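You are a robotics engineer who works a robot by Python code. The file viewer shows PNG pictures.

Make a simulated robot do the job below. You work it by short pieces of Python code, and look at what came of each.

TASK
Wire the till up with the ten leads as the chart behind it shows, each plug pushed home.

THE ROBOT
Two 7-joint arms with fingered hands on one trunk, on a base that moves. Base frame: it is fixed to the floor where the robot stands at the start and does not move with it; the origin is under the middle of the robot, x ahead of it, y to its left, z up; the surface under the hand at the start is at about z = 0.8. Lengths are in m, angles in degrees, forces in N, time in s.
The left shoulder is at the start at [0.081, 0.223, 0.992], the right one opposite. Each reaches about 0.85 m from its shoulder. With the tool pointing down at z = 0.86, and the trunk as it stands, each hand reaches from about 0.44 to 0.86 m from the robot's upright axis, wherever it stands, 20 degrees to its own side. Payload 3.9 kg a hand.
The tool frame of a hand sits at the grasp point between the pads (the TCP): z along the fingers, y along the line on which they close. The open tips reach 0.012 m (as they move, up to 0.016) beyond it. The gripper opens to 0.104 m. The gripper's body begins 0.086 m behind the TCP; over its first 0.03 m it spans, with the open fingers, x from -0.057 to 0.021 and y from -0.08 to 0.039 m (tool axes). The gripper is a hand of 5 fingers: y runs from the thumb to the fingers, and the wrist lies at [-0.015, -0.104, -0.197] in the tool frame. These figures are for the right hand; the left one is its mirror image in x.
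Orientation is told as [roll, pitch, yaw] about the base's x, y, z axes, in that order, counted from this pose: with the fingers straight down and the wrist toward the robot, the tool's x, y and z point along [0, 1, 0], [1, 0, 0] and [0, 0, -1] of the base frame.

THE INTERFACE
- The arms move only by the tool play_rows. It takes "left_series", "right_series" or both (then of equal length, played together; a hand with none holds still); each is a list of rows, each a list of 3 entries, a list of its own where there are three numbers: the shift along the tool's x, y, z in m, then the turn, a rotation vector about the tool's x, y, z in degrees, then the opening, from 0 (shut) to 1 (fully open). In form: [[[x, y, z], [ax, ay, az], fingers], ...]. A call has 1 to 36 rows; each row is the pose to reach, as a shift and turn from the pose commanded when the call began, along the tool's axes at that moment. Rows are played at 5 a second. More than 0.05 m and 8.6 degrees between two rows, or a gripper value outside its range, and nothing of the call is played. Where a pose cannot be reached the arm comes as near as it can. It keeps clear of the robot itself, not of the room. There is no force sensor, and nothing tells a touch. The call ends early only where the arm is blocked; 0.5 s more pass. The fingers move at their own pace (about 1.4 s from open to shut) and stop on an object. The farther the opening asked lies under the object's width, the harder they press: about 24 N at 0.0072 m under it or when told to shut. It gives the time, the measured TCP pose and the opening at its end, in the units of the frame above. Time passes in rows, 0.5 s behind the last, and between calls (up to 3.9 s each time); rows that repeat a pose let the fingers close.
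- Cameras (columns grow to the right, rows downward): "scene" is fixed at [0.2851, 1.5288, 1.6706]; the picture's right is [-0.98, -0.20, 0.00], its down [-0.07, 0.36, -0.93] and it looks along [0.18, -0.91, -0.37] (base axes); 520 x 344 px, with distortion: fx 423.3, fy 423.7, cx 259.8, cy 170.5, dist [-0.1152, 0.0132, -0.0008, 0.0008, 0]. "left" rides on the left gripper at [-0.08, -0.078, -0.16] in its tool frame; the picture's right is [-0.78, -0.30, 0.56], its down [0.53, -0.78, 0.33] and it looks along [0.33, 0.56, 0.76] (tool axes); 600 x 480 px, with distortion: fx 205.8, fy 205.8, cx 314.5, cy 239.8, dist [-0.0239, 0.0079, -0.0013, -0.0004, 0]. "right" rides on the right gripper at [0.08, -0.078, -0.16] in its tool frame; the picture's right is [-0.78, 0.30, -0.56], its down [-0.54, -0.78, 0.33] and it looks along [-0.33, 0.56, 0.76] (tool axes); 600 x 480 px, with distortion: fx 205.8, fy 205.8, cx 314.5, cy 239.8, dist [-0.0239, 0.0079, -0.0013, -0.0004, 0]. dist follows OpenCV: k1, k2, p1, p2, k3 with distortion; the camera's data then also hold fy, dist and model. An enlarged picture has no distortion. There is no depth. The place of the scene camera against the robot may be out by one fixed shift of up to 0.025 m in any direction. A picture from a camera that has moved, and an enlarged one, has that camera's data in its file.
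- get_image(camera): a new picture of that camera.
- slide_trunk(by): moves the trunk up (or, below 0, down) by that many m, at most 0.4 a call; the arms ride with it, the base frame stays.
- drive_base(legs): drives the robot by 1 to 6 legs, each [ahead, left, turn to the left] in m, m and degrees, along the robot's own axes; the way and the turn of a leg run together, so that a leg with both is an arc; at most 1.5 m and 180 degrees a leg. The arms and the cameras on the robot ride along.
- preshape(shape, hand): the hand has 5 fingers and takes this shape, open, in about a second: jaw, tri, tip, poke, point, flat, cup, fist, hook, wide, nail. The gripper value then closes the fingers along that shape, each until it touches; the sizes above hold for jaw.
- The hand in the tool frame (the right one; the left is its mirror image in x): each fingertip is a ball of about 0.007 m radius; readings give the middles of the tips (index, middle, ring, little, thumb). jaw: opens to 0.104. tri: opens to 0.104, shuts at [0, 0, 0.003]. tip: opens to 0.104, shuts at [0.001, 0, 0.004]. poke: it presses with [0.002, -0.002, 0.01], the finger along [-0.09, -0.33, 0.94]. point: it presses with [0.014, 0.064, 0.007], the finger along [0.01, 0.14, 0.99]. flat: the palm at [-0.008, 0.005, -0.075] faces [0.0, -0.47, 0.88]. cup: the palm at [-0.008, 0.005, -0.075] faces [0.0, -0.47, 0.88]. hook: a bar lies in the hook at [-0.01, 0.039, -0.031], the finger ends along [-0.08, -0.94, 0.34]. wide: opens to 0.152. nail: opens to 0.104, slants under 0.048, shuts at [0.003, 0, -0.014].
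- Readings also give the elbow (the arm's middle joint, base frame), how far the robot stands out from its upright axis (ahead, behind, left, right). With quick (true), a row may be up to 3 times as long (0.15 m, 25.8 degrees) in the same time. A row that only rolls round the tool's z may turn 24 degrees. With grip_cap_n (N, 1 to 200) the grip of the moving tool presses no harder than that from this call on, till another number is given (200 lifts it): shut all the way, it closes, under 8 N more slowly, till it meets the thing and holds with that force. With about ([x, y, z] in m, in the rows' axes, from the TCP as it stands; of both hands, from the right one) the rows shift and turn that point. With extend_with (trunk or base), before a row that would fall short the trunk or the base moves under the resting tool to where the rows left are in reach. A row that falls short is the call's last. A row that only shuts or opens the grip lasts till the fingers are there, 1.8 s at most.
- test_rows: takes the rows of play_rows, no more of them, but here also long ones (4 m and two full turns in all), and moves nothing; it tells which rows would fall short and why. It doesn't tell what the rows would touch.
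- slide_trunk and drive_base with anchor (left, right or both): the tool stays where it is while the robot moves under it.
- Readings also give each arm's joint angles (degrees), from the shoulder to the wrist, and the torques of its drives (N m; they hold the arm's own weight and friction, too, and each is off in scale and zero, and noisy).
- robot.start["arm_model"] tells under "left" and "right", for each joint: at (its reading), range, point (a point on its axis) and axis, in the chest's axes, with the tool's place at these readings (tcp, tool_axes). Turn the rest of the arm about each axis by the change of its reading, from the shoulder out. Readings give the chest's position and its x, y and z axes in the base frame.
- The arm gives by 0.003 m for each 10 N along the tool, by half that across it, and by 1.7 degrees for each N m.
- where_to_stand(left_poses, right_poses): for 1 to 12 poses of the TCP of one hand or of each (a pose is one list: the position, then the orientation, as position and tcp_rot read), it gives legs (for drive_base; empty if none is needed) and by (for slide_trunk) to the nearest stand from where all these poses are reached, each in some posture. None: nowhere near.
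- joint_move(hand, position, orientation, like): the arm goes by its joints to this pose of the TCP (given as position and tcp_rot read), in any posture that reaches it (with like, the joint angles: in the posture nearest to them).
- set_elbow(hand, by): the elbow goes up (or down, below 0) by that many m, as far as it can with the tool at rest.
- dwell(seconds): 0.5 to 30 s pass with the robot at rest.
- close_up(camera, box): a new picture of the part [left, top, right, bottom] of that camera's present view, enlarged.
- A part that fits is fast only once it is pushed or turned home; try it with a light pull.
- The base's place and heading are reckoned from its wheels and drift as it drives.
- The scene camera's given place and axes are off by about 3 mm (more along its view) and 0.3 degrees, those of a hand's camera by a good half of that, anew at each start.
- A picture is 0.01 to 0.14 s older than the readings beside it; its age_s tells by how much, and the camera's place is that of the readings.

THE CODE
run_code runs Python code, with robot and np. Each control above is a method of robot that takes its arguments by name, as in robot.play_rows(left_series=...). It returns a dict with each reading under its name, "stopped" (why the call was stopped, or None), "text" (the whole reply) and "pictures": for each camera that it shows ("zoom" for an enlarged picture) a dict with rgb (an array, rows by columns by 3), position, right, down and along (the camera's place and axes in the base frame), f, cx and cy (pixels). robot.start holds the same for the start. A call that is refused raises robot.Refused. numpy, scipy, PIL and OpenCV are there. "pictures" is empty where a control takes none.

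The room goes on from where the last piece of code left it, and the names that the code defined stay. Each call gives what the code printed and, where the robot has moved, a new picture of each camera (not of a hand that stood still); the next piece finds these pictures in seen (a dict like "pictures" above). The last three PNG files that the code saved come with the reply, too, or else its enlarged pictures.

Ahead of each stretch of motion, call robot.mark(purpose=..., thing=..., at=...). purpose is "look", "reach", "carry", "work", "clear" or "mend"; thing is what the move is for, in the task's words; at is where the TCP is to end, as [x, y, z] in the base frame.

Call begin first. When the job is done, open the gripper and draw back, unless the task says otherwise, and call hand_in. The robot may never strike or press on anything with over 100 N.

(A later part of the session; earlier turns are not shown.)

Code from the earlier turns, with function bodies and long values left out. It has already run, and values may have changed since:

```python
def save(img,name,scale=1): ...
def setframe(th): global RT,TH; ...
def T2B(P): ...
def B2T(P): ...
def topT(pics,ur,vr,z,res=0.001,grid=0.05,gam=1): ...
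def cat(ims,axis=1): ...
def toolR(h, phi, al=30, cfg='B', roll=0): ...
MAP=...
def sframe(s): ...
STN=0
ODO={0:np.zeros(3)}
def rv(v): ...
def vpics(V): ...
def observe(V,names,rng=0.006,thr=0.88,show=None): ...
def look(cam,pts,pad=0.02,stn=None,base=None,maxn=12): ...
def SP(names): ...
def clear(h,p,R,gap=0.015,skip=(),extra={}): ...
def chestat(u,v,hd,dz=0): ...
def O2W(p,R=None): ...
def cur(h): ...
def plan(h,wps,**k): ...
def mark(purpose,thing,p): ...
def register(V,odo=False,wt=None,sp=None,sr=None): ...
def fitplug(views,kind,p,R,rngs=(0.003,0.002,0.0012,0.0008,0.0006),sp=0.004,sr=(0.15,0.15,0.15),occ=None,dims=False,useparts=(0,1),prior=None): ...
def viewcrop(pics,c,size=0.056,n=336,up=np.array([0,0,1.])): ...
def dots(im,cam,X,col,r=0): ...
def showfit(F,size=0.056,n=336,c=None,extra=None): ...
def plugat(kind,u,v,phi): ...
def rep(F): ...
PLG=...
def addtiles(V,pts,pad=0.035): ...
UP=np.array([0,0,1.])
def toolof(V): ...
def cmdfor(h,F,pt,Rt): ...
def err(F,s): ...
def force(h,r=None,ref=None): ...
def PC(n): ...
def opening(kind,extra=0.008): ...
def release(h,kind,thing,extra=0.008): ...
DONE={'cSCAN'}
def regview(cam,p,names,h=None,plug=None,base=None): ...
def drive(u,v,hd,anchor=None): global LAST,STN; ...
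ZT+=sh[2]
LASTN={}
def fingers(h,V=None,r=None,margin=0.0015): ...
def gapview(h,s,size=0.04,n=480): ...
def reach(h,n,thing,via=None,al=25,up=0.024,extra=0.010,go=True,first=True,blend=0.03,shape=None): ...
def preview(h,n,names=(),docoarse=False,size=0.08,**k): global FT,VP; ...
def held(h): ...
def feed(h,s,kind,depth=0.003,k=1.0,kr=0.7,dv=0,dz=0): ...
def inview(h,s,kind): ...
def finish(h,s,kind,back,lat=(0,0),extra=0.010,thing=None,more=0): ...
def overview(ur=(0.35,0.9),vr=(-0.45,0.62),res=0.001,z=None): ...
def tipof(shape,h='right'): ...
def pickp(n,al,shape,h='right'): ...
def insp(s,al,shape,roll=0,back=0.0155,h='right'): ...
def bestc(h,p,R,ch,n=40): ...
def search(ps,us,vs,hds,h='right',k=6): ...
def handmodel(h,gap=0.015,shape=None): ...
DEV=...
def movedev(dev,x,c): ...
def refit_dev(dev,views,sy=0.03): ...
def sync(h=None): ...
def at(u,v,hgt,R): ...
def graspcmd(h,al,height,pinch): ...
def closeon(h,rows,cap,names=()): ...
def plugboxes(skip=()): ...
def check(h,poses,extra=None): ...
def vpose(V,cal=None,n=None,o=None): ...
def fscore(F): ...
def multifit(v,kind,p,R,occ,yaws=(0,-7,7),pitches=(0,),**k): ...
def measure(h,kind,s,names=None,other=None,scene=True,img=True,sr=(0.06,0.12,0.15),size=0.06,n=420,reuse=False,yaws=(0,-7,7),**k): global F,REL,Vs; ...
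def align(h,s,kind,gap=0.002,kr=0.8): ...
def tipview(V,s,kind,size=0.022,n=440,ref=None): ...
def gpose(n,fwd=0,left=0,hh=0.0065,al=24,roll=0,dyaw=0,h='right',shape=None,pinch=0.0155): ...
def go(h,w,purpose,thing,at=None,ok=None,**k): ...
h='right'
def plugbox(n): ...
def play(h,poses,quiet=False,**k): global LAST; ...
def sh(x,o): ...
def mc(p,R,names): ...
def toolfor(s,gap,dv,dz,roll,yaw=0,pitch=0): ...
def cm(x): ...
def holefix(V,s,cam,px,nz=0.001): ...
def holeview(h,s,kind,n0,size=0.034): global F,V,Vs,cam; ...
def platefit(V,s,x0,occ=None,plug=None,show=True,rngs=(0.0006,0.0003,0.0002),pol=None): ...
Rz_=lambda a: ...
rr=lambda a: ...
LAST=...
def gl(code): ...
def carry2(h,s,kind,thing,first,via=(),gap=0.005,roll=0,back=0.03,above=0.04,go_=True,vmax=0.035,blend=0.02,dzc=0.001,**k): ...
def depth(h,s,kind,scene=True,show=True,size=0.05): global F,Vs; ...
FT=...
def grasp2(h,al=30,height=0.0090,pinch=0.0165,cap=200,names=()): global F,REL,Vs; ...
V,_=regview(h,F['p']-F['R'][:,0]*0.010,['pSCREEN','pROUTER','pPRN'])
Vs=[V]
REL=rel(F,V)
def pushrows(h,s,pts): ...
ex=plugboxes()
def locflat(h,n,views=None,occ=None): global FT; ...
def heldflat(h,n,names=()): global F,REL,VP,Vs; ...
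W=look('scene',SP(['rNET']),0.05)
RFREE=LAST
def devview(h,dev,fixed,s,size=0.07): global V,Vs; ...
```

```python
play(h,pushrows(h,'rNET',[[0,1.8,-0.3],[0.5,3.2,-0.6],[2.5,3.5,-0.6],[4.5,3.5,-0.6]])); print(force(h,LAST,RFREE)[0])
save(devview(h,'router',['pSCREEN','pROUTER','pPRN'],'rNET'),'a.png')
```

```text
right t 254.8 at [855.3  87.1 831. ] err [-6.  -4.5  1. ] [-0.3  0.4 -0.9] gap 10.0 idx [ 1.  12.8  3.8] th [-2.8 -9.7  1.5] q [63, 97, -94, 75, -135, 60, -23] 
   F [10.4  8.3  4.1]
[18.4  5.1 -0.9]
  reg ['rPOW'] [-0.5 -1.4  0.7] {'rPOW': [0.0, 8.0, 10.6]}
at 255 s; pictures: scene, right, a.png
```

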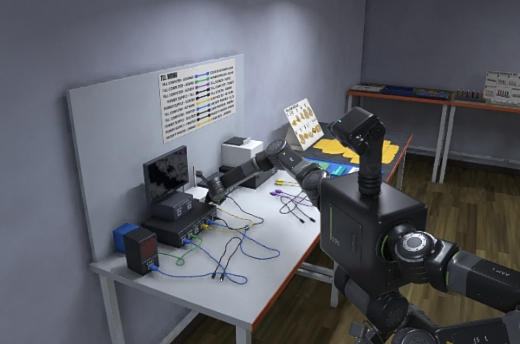

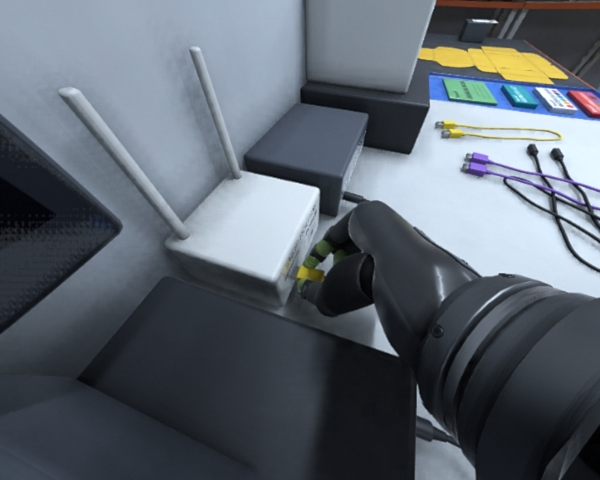

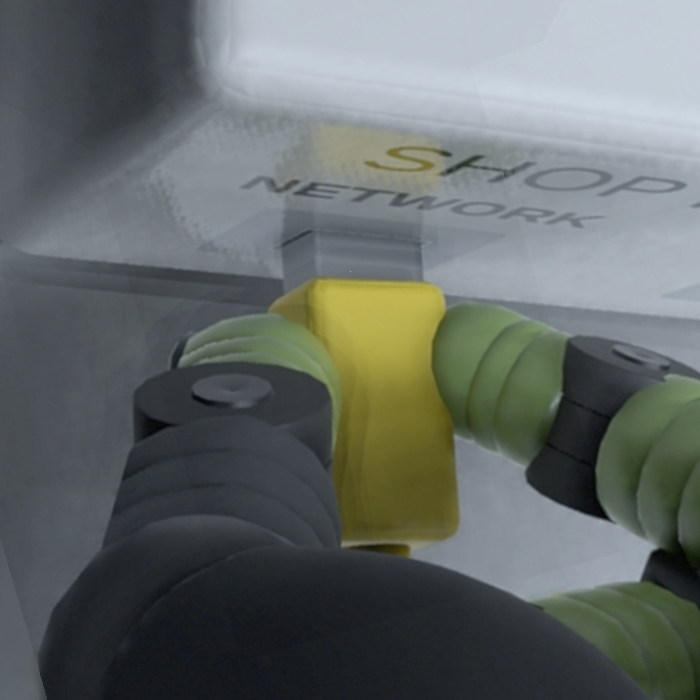

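```python
cp,cR=cur(h); c,Rs=sframe('rNET'); g=opening('net',0.006)
rows=[(cp+Rs@np.array(x[:3])*1e-3,rv(UP*np.radians(x[4]))@cR,x[3]) for x in([-4.5,-2.5,0,0,0],[-9,-5,0,0,0],[-9,-5,0,g,0],[-14,-5.5,0,g,-1.5],[-19.5,-5.5,0,g,-3])]
t=check(h,rows)
mark('work','yellow plug in the router NETWORK socket, new grip',rows[-1][0]); play(h,rows); print(force(h,LAST,RFREE)[0])
```

```text
5 rows; min clear ((3.6, 'comp', 'thumb'), 4) end (3.6, 'comp', 'thumb') | every row is in reach
right t 257.1 at [843.   86.1 828.9] err [ 1.2 -0.  -1.1] [ 0.1  0.2 -0.1] gap 19.5 idx [ 0.8 18.1  4.4] th [  0.1 -17.7   2.1] q [63, 99, -94, 78, -135, 62, -20] 
   F [-6.1  2.7  3.4]
[ 1.6 -0.4 -1.6]
at 257 s; pictures: scene, right
```

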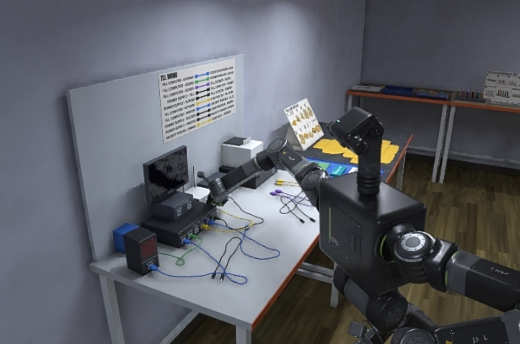

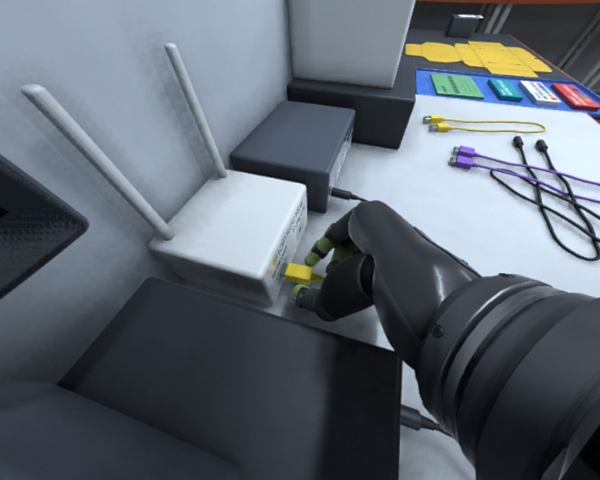

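```python
c,Rs=sframe('rNET'); V,_=regview(h,c-Rs[:,0]*0.014,['pSCREEN','pROUTER','pPRN']); print(list(V['obs']),(B2T(V['n'][:3])*1000).round(1)); addtiles(V,SP(['rPOW','rNET']),0.025); addtiles(V,np.array([c-Rs[:,0]*0.025]),0.02)
x,im1=platefit(V,'rPOW',[0.003,0.0,0,0],rngs=(0.002,0.001,0.0005,0.0003))
x2,im2=platefit(V,'rNET',[0.003,0.0,0,0],rngs=(0.002,0.001,0.0005,0.0003))
tp,tR=toolof(V); F=fitplug([vpics(V)],'net',c-Rs[:,0]*0.002,Rs,occ=fingers(h,V),sp=np.array([0.003,0.003,0.0005]),sr=(0.02,0.03,0.1),useparts=(0,),rngs=(0.002,0.001,0.0006)); e=err(F,'rNET')
ft=np.array(LAST[h+'_fingertips']); print([(F['R'].T@(tp+tR@f_-F['p'])*1000).round(1).tolist() for f_ in ft[[0,4]]])
save(showfit(F,0.07,700,c=F['p']-F['R'][:,0]*0.008),'a.png'); save(cat([im1,im2],0),'b.png')
```

```text
['pSCREEN'] [-0.  -0.9  1.2]
  plate [-3.3  12.43 21.2 ] 1.85 sd [0.14 0.34 0.41] res 0.0402 74
  plate [1.4  0.95 9.94] -0.1 sd [0.09 0.13 0.26] res 0.0378 71
  vs rNET tip [9.43 1.57 0.37] face -3.6 ypr [2.5 0.4 0.7] sd [0.05 0.19 0.38] [0.7 0.7 0.4] [(143, 0.03)]
[[-21.5, -15.7, 4.1], [-21.2, 20.2, 4.6]]
at 257 s; pictures: a.png, b.png
```

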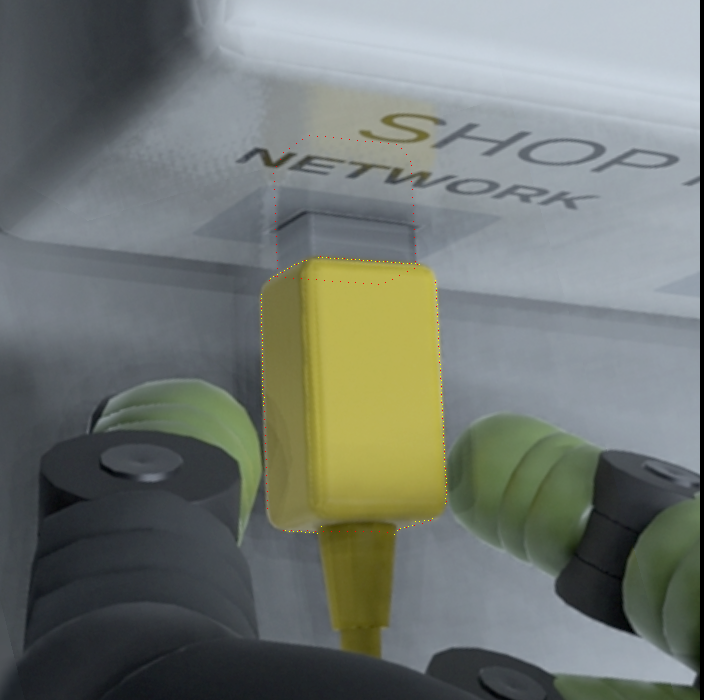

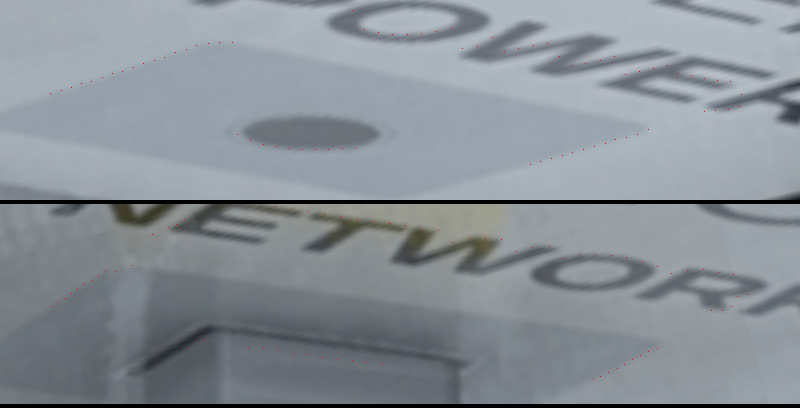

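```python
movedev('router',np.array([0.0013,0.001,0.0]),np.array(MAP['rNET'][:3]))
cp,cR=cur(h); RFREE=LAST
play(h,[(cp+Rs@np.array([0,-0.5,-2])*1e-3,cR,g),(cp+Rs@np.array([0,-0.5,-2])*1e-3,cR,0)]+pushrows(h,'rNET',[[2.5,0.2,-2],[5,1.2,-2],[7.5,2.0,-2],[10,2.6,-2],[12,3,-2]])); print(force(h,LAST,RFREE)[0])
save(devview(h,'router',['pSCREEN','pROUTER','pPRN'],'rNET'),'a.png')
```

```text
right t 259.7 at [848.3  85.1 829.4] err [-5.5 -4.1  1.4] [-0.2  0.5 -0.6] gap 6.9 idx [ 1.  11.8  4.4] th [ -1.9 -11.    1.7] q [62, 97, -93, 76, -134, 62, -21] 
   F [4.8 6.5 3.7]
[10.8  3.8  0.4]
  reg ['rPOW'] [-0.5 -1.4  0.7] {'rPOW': [0.0, -0.5, -0.2]}
at 260 s; pictures: scene, right, a.png
```

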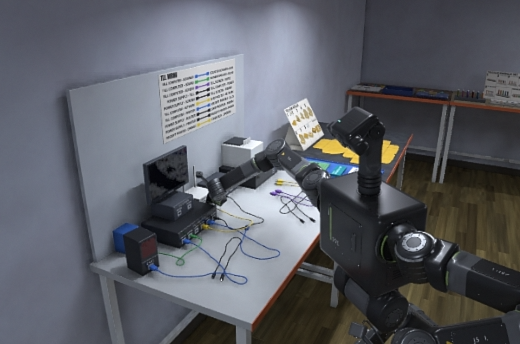

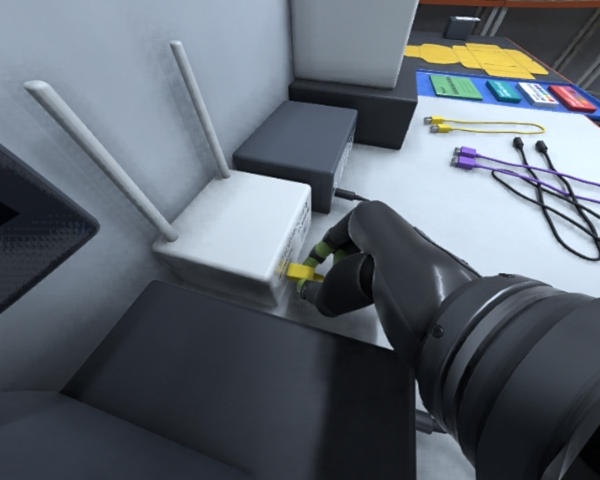

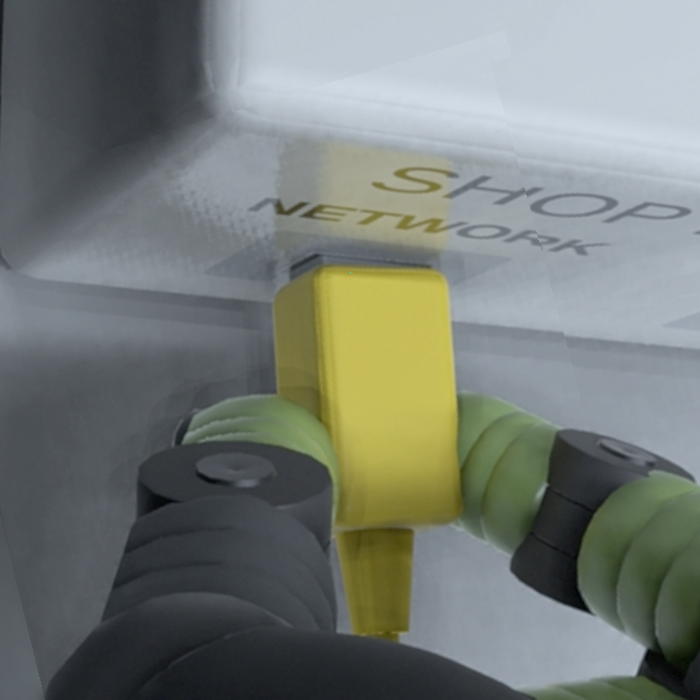

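```python
play(h,pushrows(h,'rNET',[[2,0.3,0],[4.2,0.5,0]])); print(force(h,LAST,RFREE)[0])
save(devview(h,'router',['pSCREEN','pROUTER','pPRN'],'rNET'),'a.png'); tp,tR=toolof(V); print(clear(h,tp,tR,0.012,extra=ex)[:3])
```

```text
right t 260.5 at [850.1  86.8 827.4] err [-7.9 -2.8 -0.6] [-0.3  0.7 -0.6] gap 7.0 idx [ 1.  11.8  4.4] th [ -1.9 -11.    1.7] q [62, 97, -93, 75, -134, 63, -22] 
   F [11.8  6.4  5.6]
[17.7  3.7  2.4]
  reg ['rPOW'] [-0.5 -1.4  0.7] {'rPOW': [0.0, -1.8, -0.7]}
[(5.9, 'comp', 'thumb'), (10.7, 'router', 'thumb'), (18.7, 'table', 'thumb')]
at 260 s; pictures: scene, a.png
```

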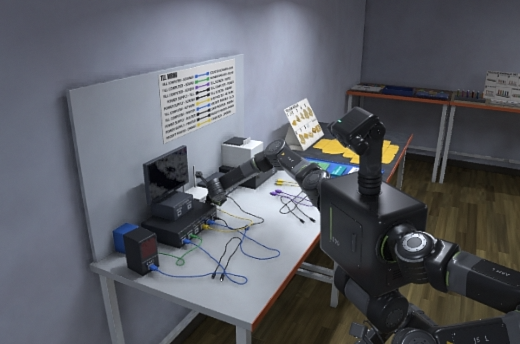

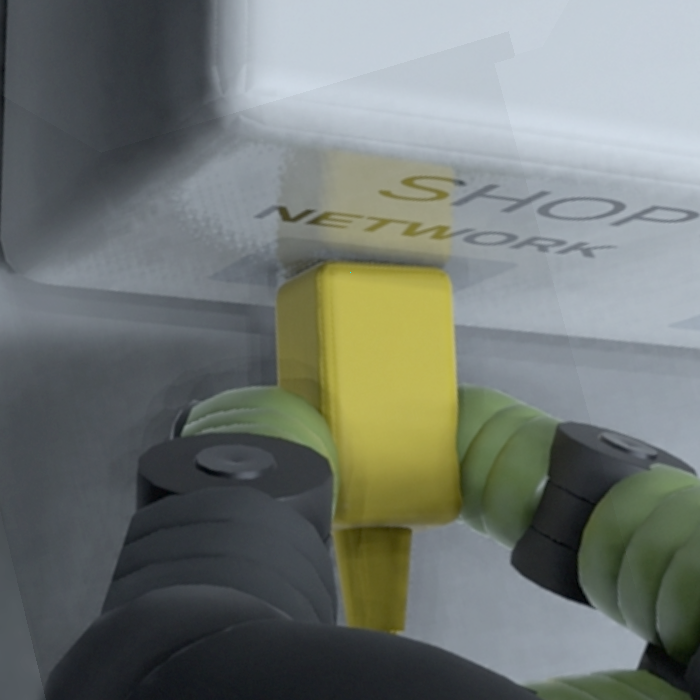

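```python
ia=viewcrop(vpics(V),sframe('rNET')[0],0.03,450,up=RT[:,0])[0]
cp,cR=cur(h); play(h,pushrows(h,'rNET',[[2.5,0.8,0]])); print(force(h,LAST,RFREE)[0])
devview(h,'router',['pSCREEN','pROUTER','pPRN'],'rNET'); ib=viewcrop(vpics(V),sframe('rNET')[0],0.03,450,up=RT[:,0])[0]
finish(h,'rNET','net',back=15.5,lat=(-4,0),extra=0.007,thing='the router NETWORK socket')
im=devview(h,'router',['pSCREEN','pROUTER','pPRN'],'rNET'); ic=viewcrop(vpics(V),sframe('rNET')[0],0.03,450,up=RT[:,0])[0]
save(cat([ia,ib,ic]),'a.png')
```

```text
right t 261.2 at [853.4  88.  828.9] err [-7.1 -2.5  0.9] [-0.2  0.6 -0.7] gap 7.3 idx [-0.9 13.5  4.7] th [-4.4 -9.8  0.5] q [63, 96, -93, 74, -134, 63, -22] 
   F [15.2  5.5  2. ]
[21.   2.8 -1.2]
  reg ['rPOW'] [-0.5 -1.4  0.7] {'rPOW': [0.0, -2.0, -2.0]}
right t 262.3 at [847.6  86.4 828. ] err [ 2.7 -0.1  0. ] [ 0.2  0.2 -0.1] gap 7.2 idx [ 1.2 11.7  5.1] th [ -3.2 -10.9   1.8] q [62, 98, -93, 77, -135, 62, -20] 
   F [-9.2  3.   3.6]
right t 263.9 at [846.3  85.5 828.6] err [ 1.3 -1.   0.6] [ 0.1  0.2 -0. ] gap 20.8 idx [ 0.8 17.9  3.8] th [  0.  -18.9   3.6] q [62, 98, -93, 77, -135, 62, -20] 
   F [-8.   4.   5.4]
  pull was [-1.2 -0.9 -1.8] push was [22.8  1.6 -3.1]
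  reg ['pSCREEN', 'rPOW'] [-0.3 -0.6  0.9] {'rPOW': [0.0, -10.7, -13.3]}
at 264 s; pictures: scene, right, a.png
```

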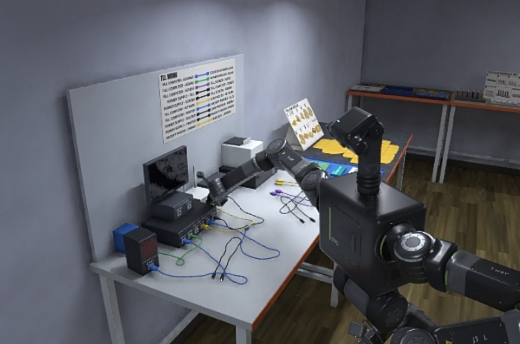

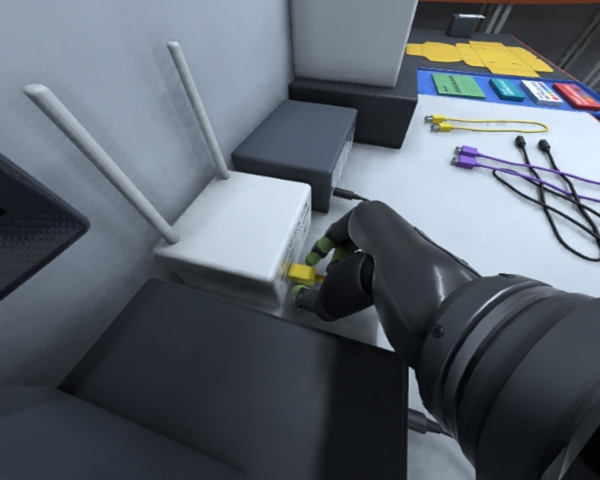

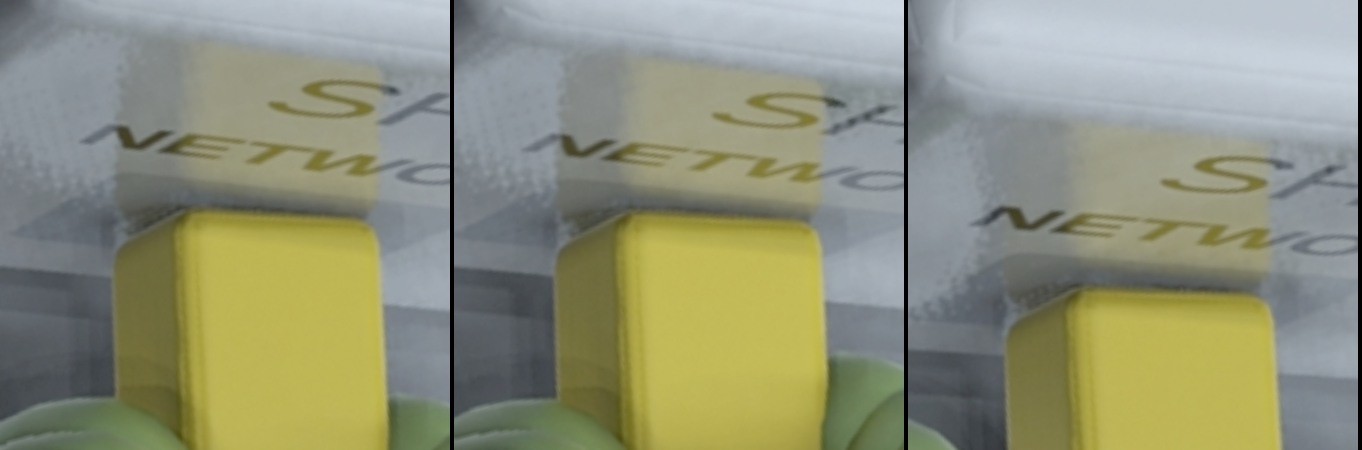

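```python
VP=V; addtiles(VP,T2B([[u,v,0.805] for u in(0.40,0.48,0.56,0.64) for v in(0.0,-0.1,-0.2,-0.3)]),0.06)
save(topT(vpics(VP),(0.34,0.72),(-0.40,0.05),ZT+0.003,res=0.0004,grid=0.05,gam=0.8),'a.png')
VO,ov=overview(); save(ov,'b.png')
```

```text
at 264 s; pictures: a.png, b.png
```

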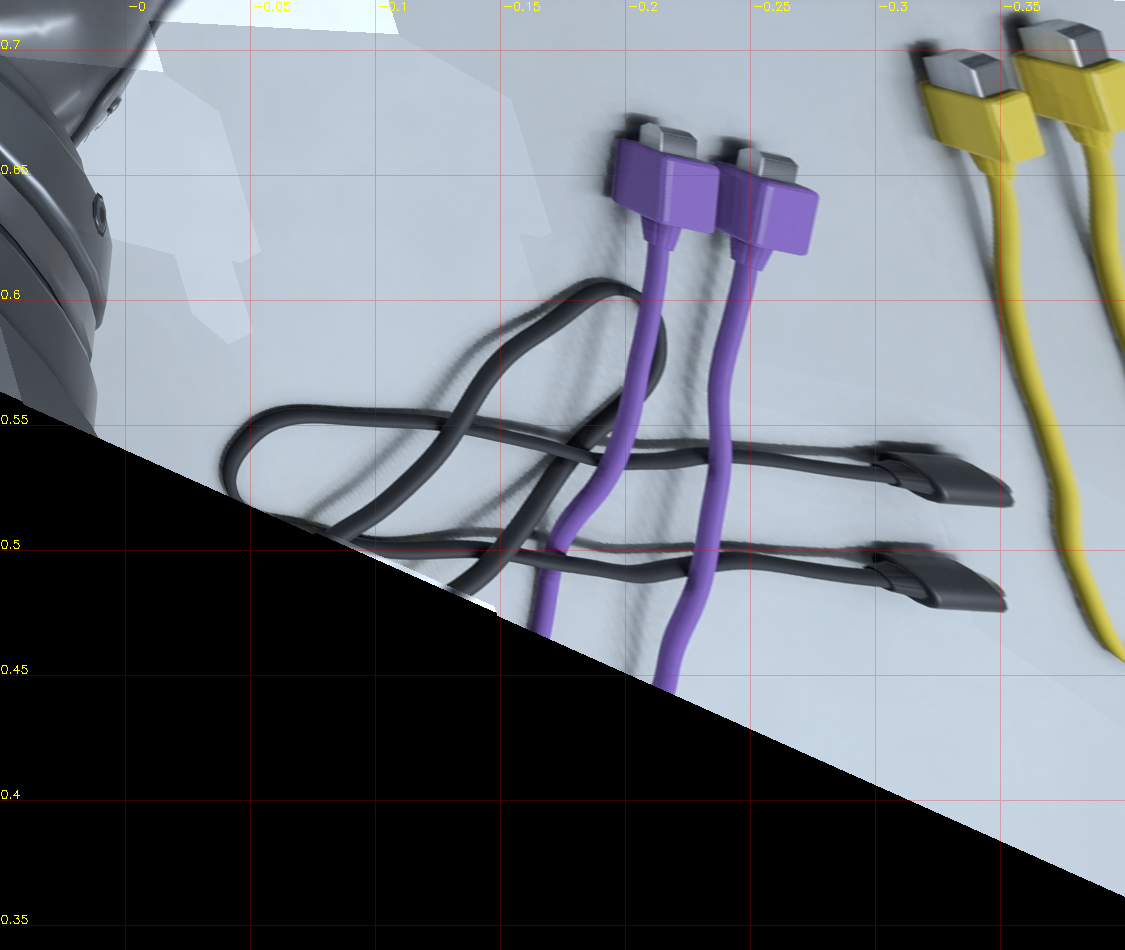

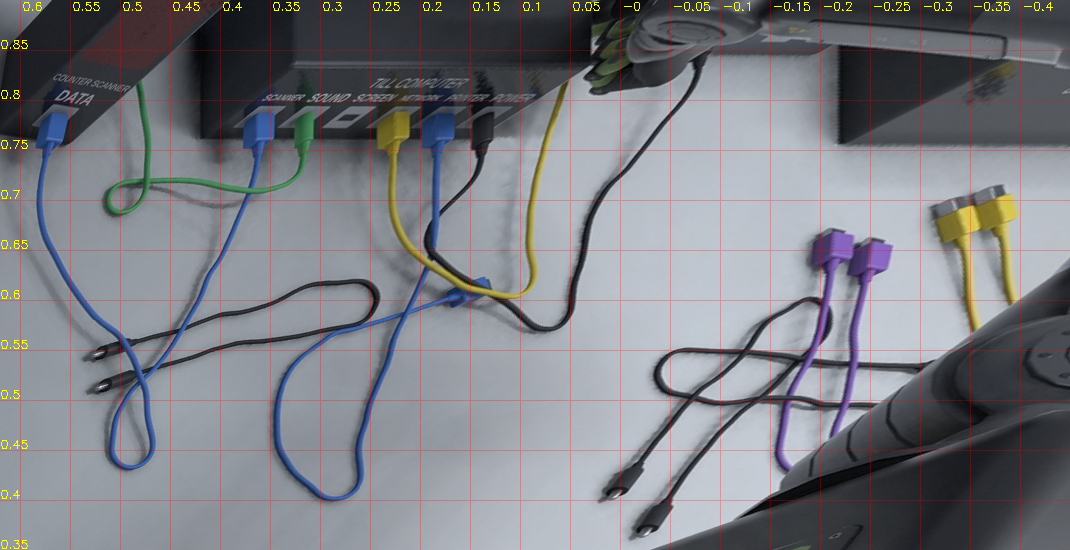

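```python
import time
PLG['Pt']=('hdmi',0.385,-0.40,-100); PLG['Pr']=('hdmi',0.60,-0.11,-105); PLG['K3a']=('bar',0.414,0.004,132); PLG['K3b']=('bar',0.381,-0.028,138); PLG['B1a']=('usb',0.605,0.155,-70)
SETS={'Pb':pickp('Pb',30,'tip'),'Pt':pickp('Pt',30,'tip'),'Pa':pickp('Pa',30,'tip'),'cSCREEN':insp('cSCREEN',30,'tip',back=0.02),'Pr':pickp('Pr',30,'tip'),'sVID':insp('sVID',35,'tip',back=0.02),
'K3a':pickp('K3a',24,'nail'),'K3b':pickp('K3b',24,'nail'),'rPOW':insp('rPOW',28,'nail',15),'pROUTER':insp('pROUTER',24,'nail'),'pSCREEN':insp('pSCREEN',24,'nail',20),'pPRN':insp('pPRN',24,'nail',-20),
'K4a':pickp('K4a',24,'nail'),'K4b':pickp('K4b',24,'nail'),'prPOW':insp('prPOW',24,'nail'),'Y2a':pickp('Y2a',30,'tip'),'Y2b':pickp('Y2b',30,'tip'),'cash':insp('cash',30,'tip'),'prOPEN':insp('prOPEN',30,'tip'),'prDATA':insp('prDATA',30,'tip'),
'B1a':pickp('B1a',30,'tip'),'sPOW':insp('sPOW',30,'nail'),'K2a':pickp('K2a',24,'nail'),'K2b':pickp('K2b',24,'nail')}
for k in('cSCREEN','sVID','sPOW','rPOW','pROUTER','pSCREEN','pPRN','prPOW','cash','prOPEN','prDATA'):
    LAST['right_shape']='nail' if MAP[k][4]=='bar' else 'tip'; print(k,clear(h,*SETS[k],0.012,extra=plugboxes())[:3])
LAST['right_shape']='tip'
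def marg(u,v,hd,keys):
    ch=chestat(u,v,hd); o={}
    for k in keys:
        b,d=bestc(h,*SETS[k],ch); o[k]=-1 if b is None else round(min(b[2],144-b[0][3],(0.625-d)*700))
    return o
t0=time.time(); TAB={}
for u in(0.05,0.12,0.19):
    for v in(0.18,0.26,0.34):
        for hd in(20,35,50):
            if np.hypot(0.34-u,max(0,0.6-v))<0.31: continue
            TAB[u,v,hd]=marg(u,v,hd,SETS); 
            if time.time()-t0>100: break
print(list(SETS))
for k,o in TAB.items(): print(k,' '.join('%3d'%x for x in o.values()))
```

```text
cSCREEN [(9.0, 'plug_cNET', 'index'), (11.5, 'comp', 'index'), (13.2, 'plug_cSOUND', 'thumb')]
sVID [(11.0, 'stand', 'index'), (14.7, 'comp', 'thumb'), (73.3, 'mon', 'cam')]
sPOW [(7.0, 'stand', 'index'), (14.0, 'comp', 'index'), (44.1, 'mon', 'cam')]
rPOW [(-2.0, 'psu', 'index'), (7.7, 'router', 'index'), (9.1, 'plug_rNET', 'thumb')]
pROUTER [(7.9, 'psu', 'index'), (18.9, 'table', 'index'), (34.0, 'plug_pTILL', 'thumb')]
pSCREEN [(6.9, 'plug_pTILL', 'thumb'), (7.8, 'psu', 'index'), (12.1, 'boot_pTILL', 'thumb')]
pPRN [(7.2, 'cash', 'index'), (8.0, 'psu', 'index'), (9.7, 'table', 'thumb')]
prPOW [(10.1, 'printer', 'index'), (18.4, 'cash', 'index'), (103.7, 'table', 'index')]
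cash [(5.7, 'cash', 'index'), (19.6, 'table', 'thumb'), (41.4, 'printer', 'cam')]
prOPEN [(9.6, 'printer', 'index'), (19.1, 'cash', 'thumb'), (104.4, 'table', 'thumb')]
prDATA [(9.5, 'printer', 'index'), (19.0, 'cash', 'thumb'), (96.9, 'psu', 'thumb')]
['Pb', 'Pt', 'Pa', 'cSCREEN', 'Pr', 'sVID', 'K3a', 'K3b', 'rPOW', 'pROUTER', 'pSCREEN', 'pPRN', 'K4a', 'K4b', 'prPOW', 'Y2a', 'Y2b', 'cash', 'prOPEN', 'prDATA', 'B1a', 'sPOW', 'K2a', 'K2b']
(0.05, 0.18, 20)  25  14  24  -1   8  -1  -1  16   4  14  17   6  14  13  33  -1  -1  25  36  31   5  -1  24  24
(0.05, 0.18, 35)  25  31  23  21  11  -4  12  13  39  35  45  25  12  20  10  18  23  37  40  29  11  10  25  21
(0.05, 0.18, 50)  25  21  25  17  10  18   3   3  42  -1  52   3  34  30  33  14  19  27  29  29  14  21  18  16
(0.05, 0.26, 20)  19  17  22  19   9  -1  24  25   9   9  11   1  18  15  10  30  -1  -1  10  36  11  -3  24  20
(0.05, 0.26, 35)  26  33  24  21   8  22  22  19  40  36  37  26  21  22  16  29  37   0  23  34  13  23  17  14
(0.05, 0.26, 50)  23  16  24  18  10  17   2   4  45  42  48  -1  27  25  29  17  18  -1  22  29  14  19  10   7
(0.05, 0.34, 20)  -1  -1  -1  23   4  17  35  33   8  -3  -3  -1  -1  17  -1  -1  10  -1  -1  13  11  19  17  12
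(0.05, 0.34, 35)  31  21  27  21   9  22  19  17  37  20  19  13   4  25  -1  26  12  -1  -1  26  13  24  10   6
(0.05, 0.34, 50)  26   9  24  18  15  16   3   3  40  31  29  -1   0  19  -1  18   0  -1  -1  26  11  19   4   0
(0.12, 0.18, 20)  -1  21  19  16  12  -1  -1   6  39  36  43  26   8  -1  31  13  17  -1  27  25  13   9  21  20
(0.12, 0.18, 35)  22  24  19  19  11  18   3   6  34  29  43  19  20  28  38  13  16  34  36  34  17  18  21  21
(0.12, 0.18, 50)  17  15  17  16  16  13  -1  -1  -1  35  42  21  28  22  22   3   6  23  18  18  15  14  16  16
(0.12, 0.26, 20)  20  23  18  19  12  21  14  17  40  32  47  24   6  11  36  22  27  22  34  27  14  24  19  17
(0.12, 0.26, 35)  20  27  19  16   7  18  14  14  39  11  -1  18  28  28  41  20  26  32  37  36  14  20  14  13
(0.12, 0.26, 50)  15  10  15  13  20  14  -1  -1  40  39  37  23  23  22  23   6   7  21  23  18  11  15   8   8
(0.12, 0.34, 20)  20  28  20  21  11  20  26  26  42  34  42  22  20  -1  21  39  38  -1  14  34  16  22  11   8
(0.12, 0.34, 35)  22  23  20  18  -1  16  11  13  38  -1  16  17  31  37  31  25  25  -1  21  37  12  18   5   3
(0.12, 0.34, 50)  17  11  15  13  25   8  -1  -1  42  38  36  27  20  17  26   6  13  -1  13  21  -1  10  -1  -1
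(0.19, 0.18, 20)  16  26  -1  17  16  14  -1  -1  32  28  39  20  10  18  29   9  12  24  29  19  18  20  18  17
(0.19, 0.18, 35)  12  18   9  16  12  15  -1   2  33  28  35  15  27  29  31   5   9  24  25  29  18  16  20  21
(0.19, 0.18, 50)   6   7   7  15  22  13  -1  -1  32  31  34  19  20  16  11  -1  -1  16   9   8  20  10  17  19
(0.19, 0.26, 20)  16  28  13  17  12  16   7  11  34  30  41  20  18  18  32  19  22  35  34  29  16  19  17  17
(0.19, 0.26, 35)  11  21  11  14   8  13   7   7  33  26  45  -1  33  28  29   9  15  34  25  25  18  15  14  15
(0.19, 0.26, 50)   5   3   4  10  24   8  -1  -1  35  31  28  17  19  16  14  -1  -1  13  13   9  17   9  10  11
at 264 s; pictures: none, as the robot has not moved
```

```python
cp,cR=cur(h); Rt=toolR(h,6,32)
w=[(cp+RT@np.array([-0.008,-0.003,0.022]),cR),(cp+RT@np.array([-0.06,-0.006,0.06]),cR),(T2B([0.715,0.11,0.90]),Rt,opening('hdmi',0.008))]
r=go(h,w,'clear','plug in the router NETWORK socket',blend=0.02,vmax=0.03); print(r is True)
if r is True:
    mark('reach','plug of the purple lead',gpose('Pb',al=30)[0]); r=drive(0.12,0.26,27)
```

```text
10 rows; min clear ((17.9, 'comp', 'thumb'), 2) end (46.2, 'comp', 'thumb') | every row is in reach
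right t 266.9 at [716.3 110.  899.6] err [ 1.3 -0.  -0.4] [-0.3  0.2 -0.2] gap 24.9 idx [-0.3 21.1  4.2] th [ -0.1 -21.6   3. ] q [67, 122, -90, 115, -137, 72, -22] 
   F [-4.5  1.3  1.8]
True
leg [-0.064, -0.1921, -23.44] stopped None base now [0.1271 0.2608 0.    ] 27.64
at 269 s; pictures: scene, right, left
```

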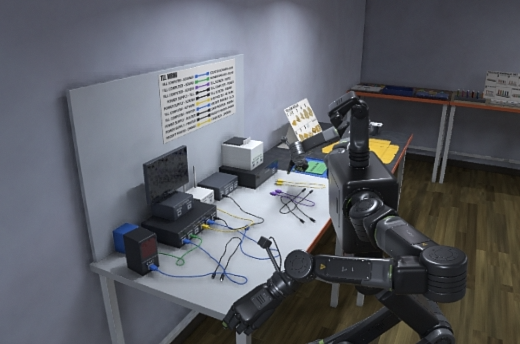

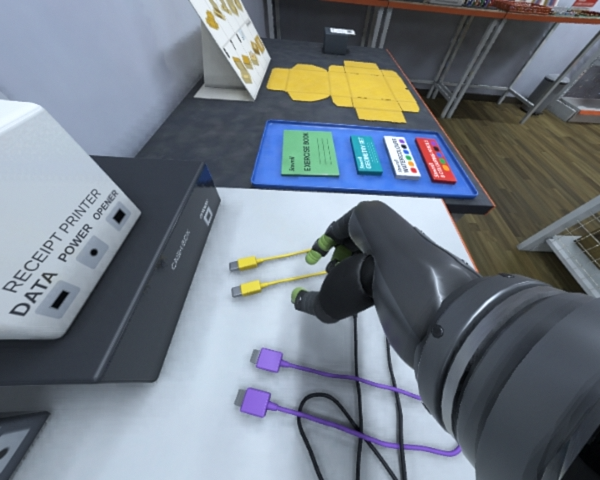

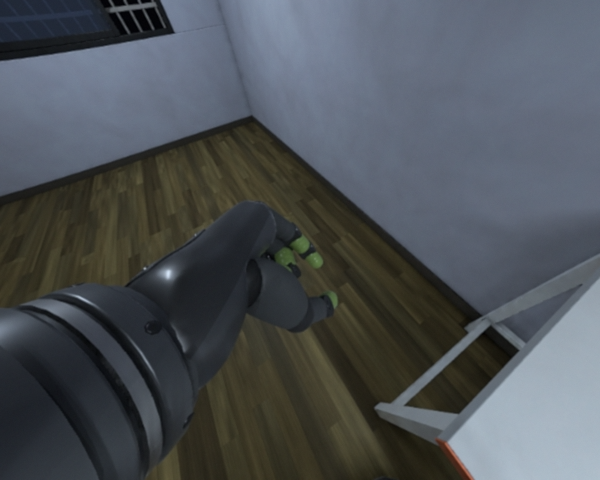

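```python
names=['pSCREEN','pROUTER','pPRN','prDATA','prPOW','prOPEN','cash','sPOW','sVID','cSCREEN']
V=look('right',SP(names),0.025); print(observe(V,names,rng=0.02,thr=0.85)); print(register(V,True),V['res'],ODO[STN]); 
print(observe(V,names,rng=0.005,thr=0.85)); print(register(V,True),V['res'],ODO[STN]); sync(); print(B2T(cur(h)[0]))
x_,y_,a_=LAST['robot x, y, heading']; print(B2T(O2W(np.array([x_,y_,0.]))))
save(V['pics'][-1]['rgb'],'a.png',1.5)
```

```text
{'prDATA': [0.0, 6.4, 2.4], 'prPOW': [0.0, 7.3, 2.6], 'prOPEN': [0.0, 8.1, 2.9], 'cash': [0.0, 10.8, 6.3]}
([-0.0, -0.0, 0.1], [0.01, -0.01, -0.0], 0.05) [0.03 0.05 0.02 0.01] [ 0.00316877  0.00382037 -0.00149293]
{'prDATA': [0.0, -0.0, 0.0], 'prPOW': [0.0, 0.0, -0.0], 'prOPEN': [0.0, -0.0, -0.0], 'cash': [0.0, 0.0, 0.0]}
([0.0, 0.0, 0.1], [0.0, -0.01, -0.0], 0.05) [0.03 0.05 0.02 0.01] [ 0.00332106  0.00388775 -0.00168292]
[ 0.59947257 -0.31197635  0.89916114]
[0.12744263 0.25903078 0.        ]
at 269 s; pictures: a.png
```

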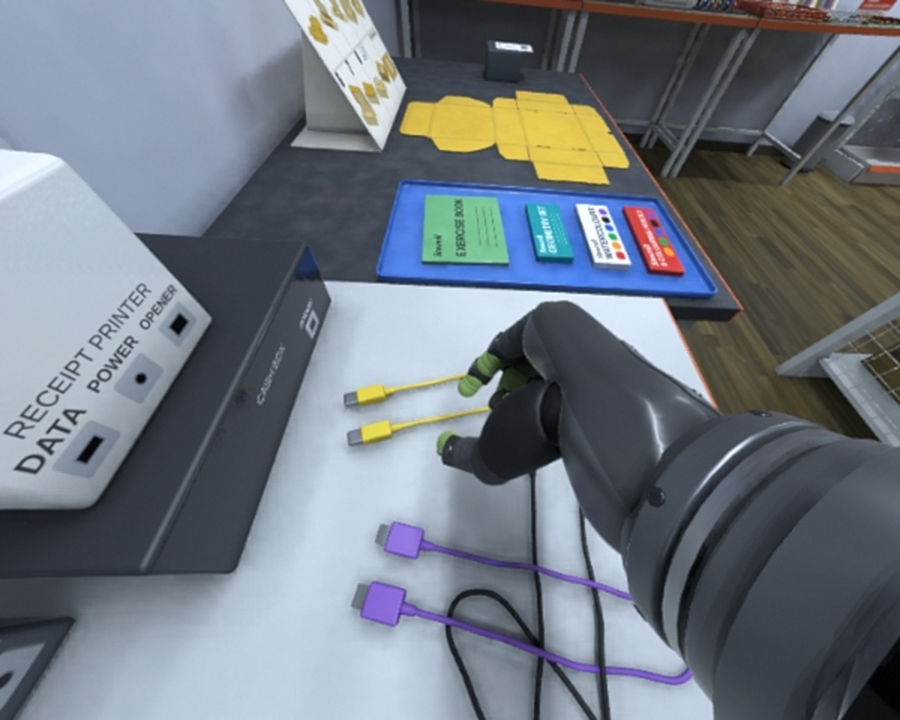

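```python
VP=V; addtiles(VP,T2B([[u,v,0.805] for u in(0.45,0.5,0.55,0.6,0.65) for v in(-0.14,-0.19,-0.24)]),0.03)
save(topT(vpics(VP),(0.40,0.68),(-0.30,-0.06),ZT+0.004,res=0.0003,grid=0.05,gam=0.8),'a.png')
ims=[locflat(h,n) for n in('Pa','Pb')]; addtiles(VP,np.array([PC('Y2a'),PC('Y2b')]),0.03); ims+=[locflat(h,n) for n in('Y2a','Y2b')]; save(cat(ims),'b.png')
```

```text
hdmi [ 661.9 -211.1  804.3] ypr [-12.9   0.5   0.7] sd [0.07 0.03 0.26] [0.2 0.2 0.1] [(260, 0.09)] [25.6 20.4 11.6  9.  14.3  4.2]
hdmi [ 652.  -249.7  805.6] ypr [-11.9   0.1   1.1] sd [0.04 0.04 0.24] [0.2 0.2 0.1] [(259, 0.05)] [25.6 20.4 11.6  9.  14.3  4.2]
net [ 687.2 -329.8  805. ] ypr [16.8  0.1  0. ] sd [0.06 0.11 0.26] [0.2 0.2 0.1] [(259, 0.02)] [25.6 14.6 12.6 13.  11.8  7.7]
net [ 698.8 -368.2  804.8] ypr [16.8  0.1 -0.1] sd [0.06 0.15 0.25] [0.2 0.2 0.2] [(262, 0.02)] [25.6 14.6 12.6 13.  11.8  7.7]
at 269 s; pictures: a.png, b.png
```

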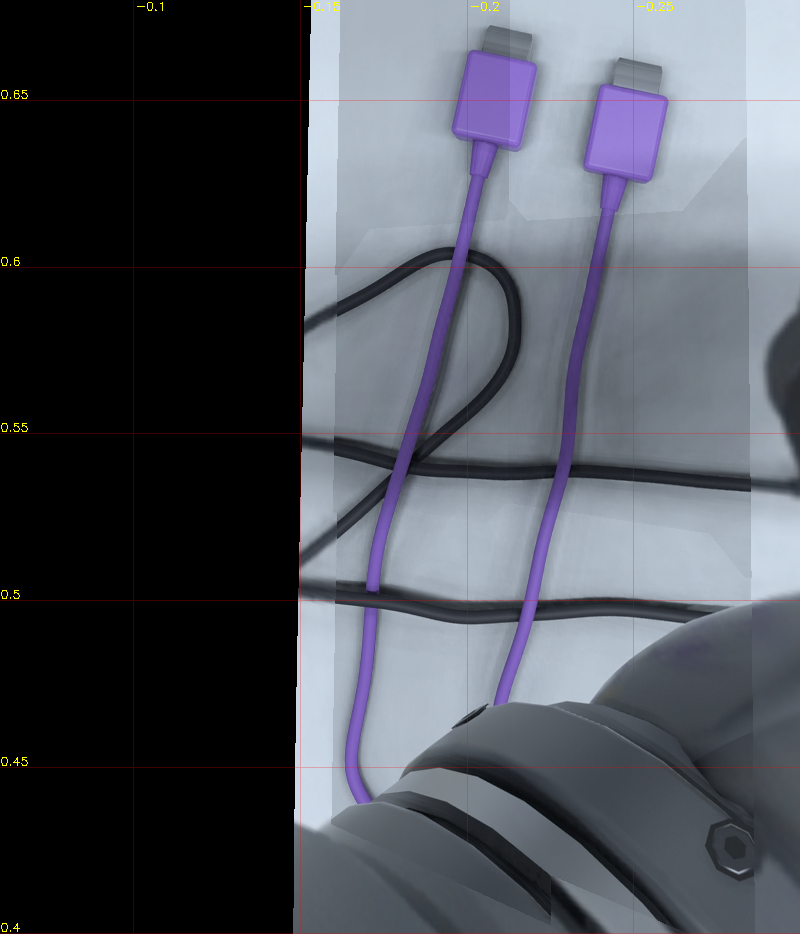

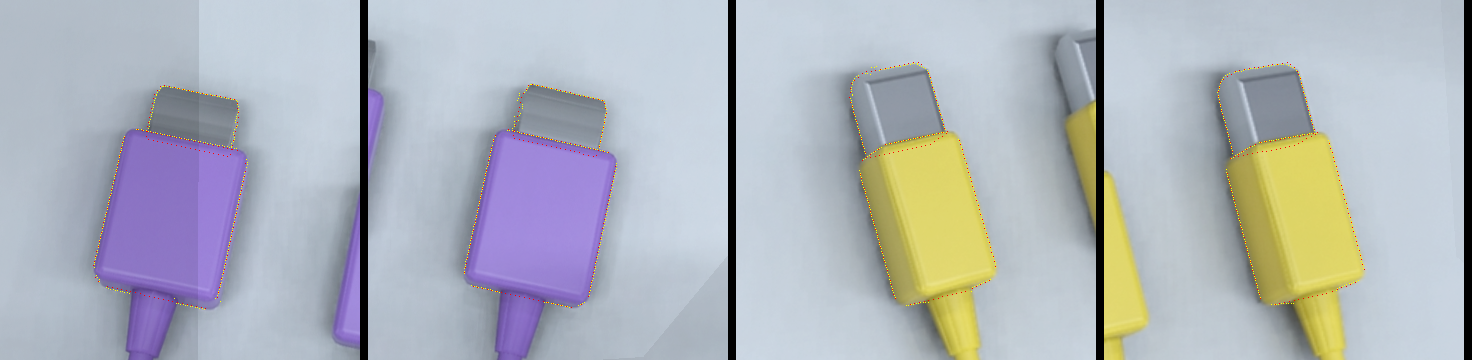

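```python
g=opening('hdmi',0.005); print(PLG['Pb'])
w=[gpose('Pb',0,-0.001,0.055,al=30)+(g,),gpose('Pb',0,-0.001,0.033,al=30)+(g,)]
r=go(h,w,'reach','plug of the purple lead',at=gpose('Pb',al=30)[0],vmax=0.025,acc=3,blend=0.02)
LASTN.pop(h,None); VP,_=regview(h,PC('Pb'),['prDATA','prPOW','prOPEN','cash']); addtiles(VP,np.array([PC('Pb')]),0.034); print(list(VP['obs']),(VP['n'][:3]*1000).round(1))
a0=locflat(h,'Pb'); save(a0,'a.png')
tp,tR=toolof(VP); ft=np.array(LAST[h+'_fingertips']); print([(FT['R'].T@(tp+tR@f_-FT['p'])*1000).round(1).tolist() for f_ in ft[[0,4]]])
```

```text
('hdmi', np.float64(0.6394681535765406), np.float64(-0.24709685326821895), np.float64(-11.894022473604991))
8 rows; min clear ((25.9, 'table', 'thumb'), 7) end (25.9, 'table', 'thumb') | every row is in reach
right t 271.0 at [ 633.5 -247.1  836.9] err [-1.1 -0.   1.5] [-0.1 -0.2 -0. ] gap 24.2 idx [-0.4 19.9  3.9] th [ -0.1 -21.6   3. ] q [64, 110, -94, 114, -142, 74, -14] 
   F [-5.   4.2  3.9]
['prDATA', 'prPOW', 'prOPEN', 'cash'] [ 1.3 -0.7  1.3]
hdmi [ 652.3 -249.9  804.5] ypr [-11.8  -0.2   0.1] sd [0.03 0.1  0.23] [0.2 0.2 0.1] [(195, 0.03)] [25.6 20.4 11.6  9.  14.3  4.2]
[[-16.4, -20.7, 29.3], [-16.6, 20.8, 30.1]]
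at 271 s; pictures: scene, right, a.png
```

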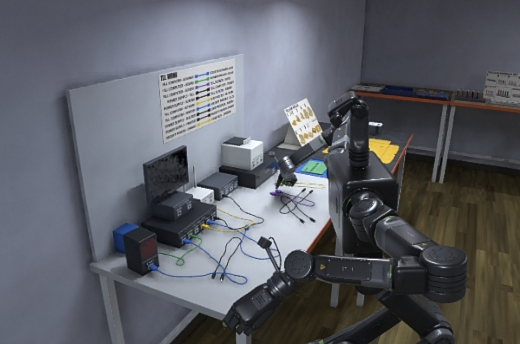

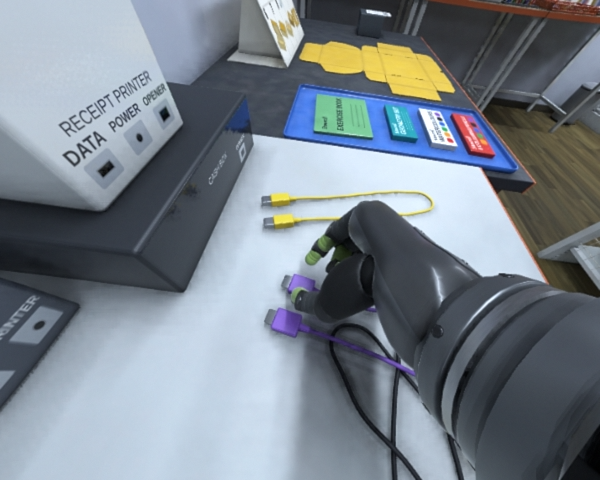

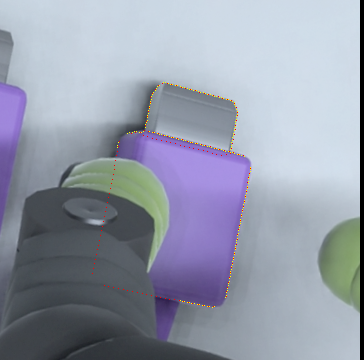

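```python
FT['p']=FT['p']-FT['R'][:,1]*0.0008
im=grasp2(h,al=30,height=0.0085,pinch=0.0165,cap=12); save(im,'a.png'); print(held(h),REL[0])
def plugcmd(kind,u,v,phi,dz):
    p_,R_=plugat(kind,u,v,phi); return cmdfor(h,F,p_+UP*dz,R_)
if held(h):
    w=[plugcmd('hdmi',0.637,-0.249,-13,0.035),plugcmd('hdmi',0.565,-0.355,-48,0.075),plugcmd('hdmi',0.46,-0.405,-80,0.06),plugcmd('hdmi',0.387,-0.405,-98,0.025),plugcmd('hdmi',0.385,-0.405,-100,0.001)]
    r=plan(h,w,blend=0.025,vmax=0.035,acc=4); t=check(h,r)
```

```text
move [  0.1  -0.4 -26.3]
4 rows; min clear ((-0.4, 'table', 'thumb'), 3) end (-0.4, 'table', 'thumb') | every row is in reach
right t 272.9 at [ 634.7 -248.1  812.9] err [ 0.  -0.6  3.8] [-0.3 -0.4 -0.1] gap 13.1 idx [-0.6 13.7  4.6] th [  1.2 -18.8   3.3] q [62, 107, -97, 112, -144, 72, -10] 
   F [-4.2  3.4 -0.9]
  dF [ 1.  -0.8 -5.1]
hdmi [ 652.5 -252.8  805.7] ypr [-12.1   0.2   0.4] sd [0.03 0.15 0.32] [0.5 0.4 0.2] [(166, 0.05)] [25.6 20.4 11.6  9.  14.3  4.2]
  in hand [12.  -1.1 15.7] tool z 813.2
True [ 0.01201626 -0.00110166  0.01574876]
17 rows; min clear ((-0.5, 'table', 'thumb'), 16) end (-0.5, 'table', 'thumb') | every row is in reach
at 273 s; pictures: scene, right, a.png
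```

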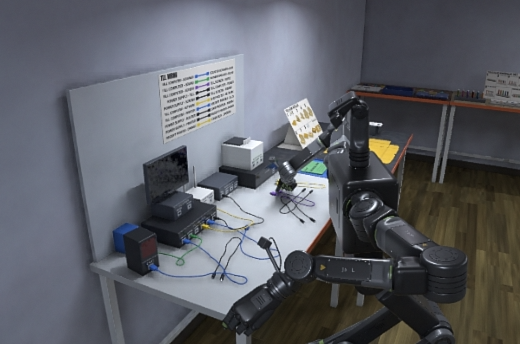

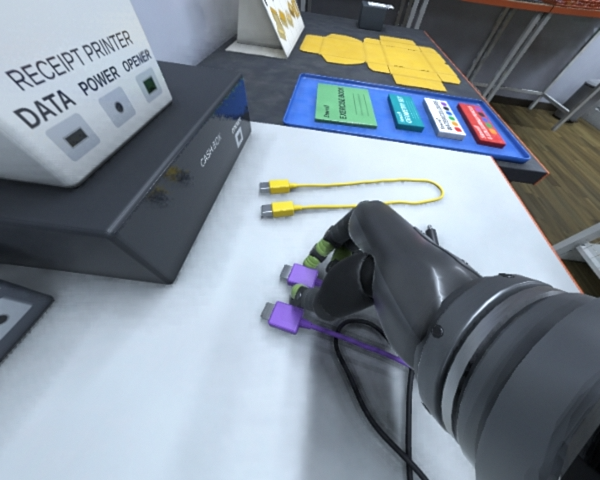

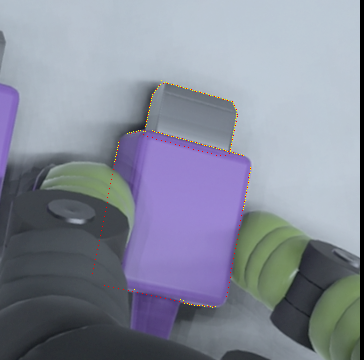

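```python
w[-1]=plugcmd('hdmi',0.385,-0.405,-100,0.0035); r=plan(h,w,blend=0.025,vmax=0.035,acc=4)
mark('carry','purple lead, one end laid to the near side to free it from the black lead',r[-1][0]); play(h,r)
release(h,'hdmi','purple lead',0.008)
```

```text
right t 276.9 at [ 388.2 -399.   812.7] err [0.8 0.6 1.1] [-0.3 -0.1 -0.1] gap 15.3 idx [-0.1 14.4  4.1] th [  1.5 -18.1   2.7] q [74, 116, -112, 86, -99, 92, 19] 
   F [ 0.4  2.2 -0.6]
right t 278.5 at [ 388.6 -398.9  812.8] err [1.2 0.7 1.2] [-0.2 -0.2 -0. ] gap 31.5 idx [ 0.7 22.3  4.7] th [  1.4 -22.    3.3] q [74, 116, -112, 87, -99, 92, 19] 
   F [-0.8  1.4 -2.2]
at 278 s; pictures: scene, right
```

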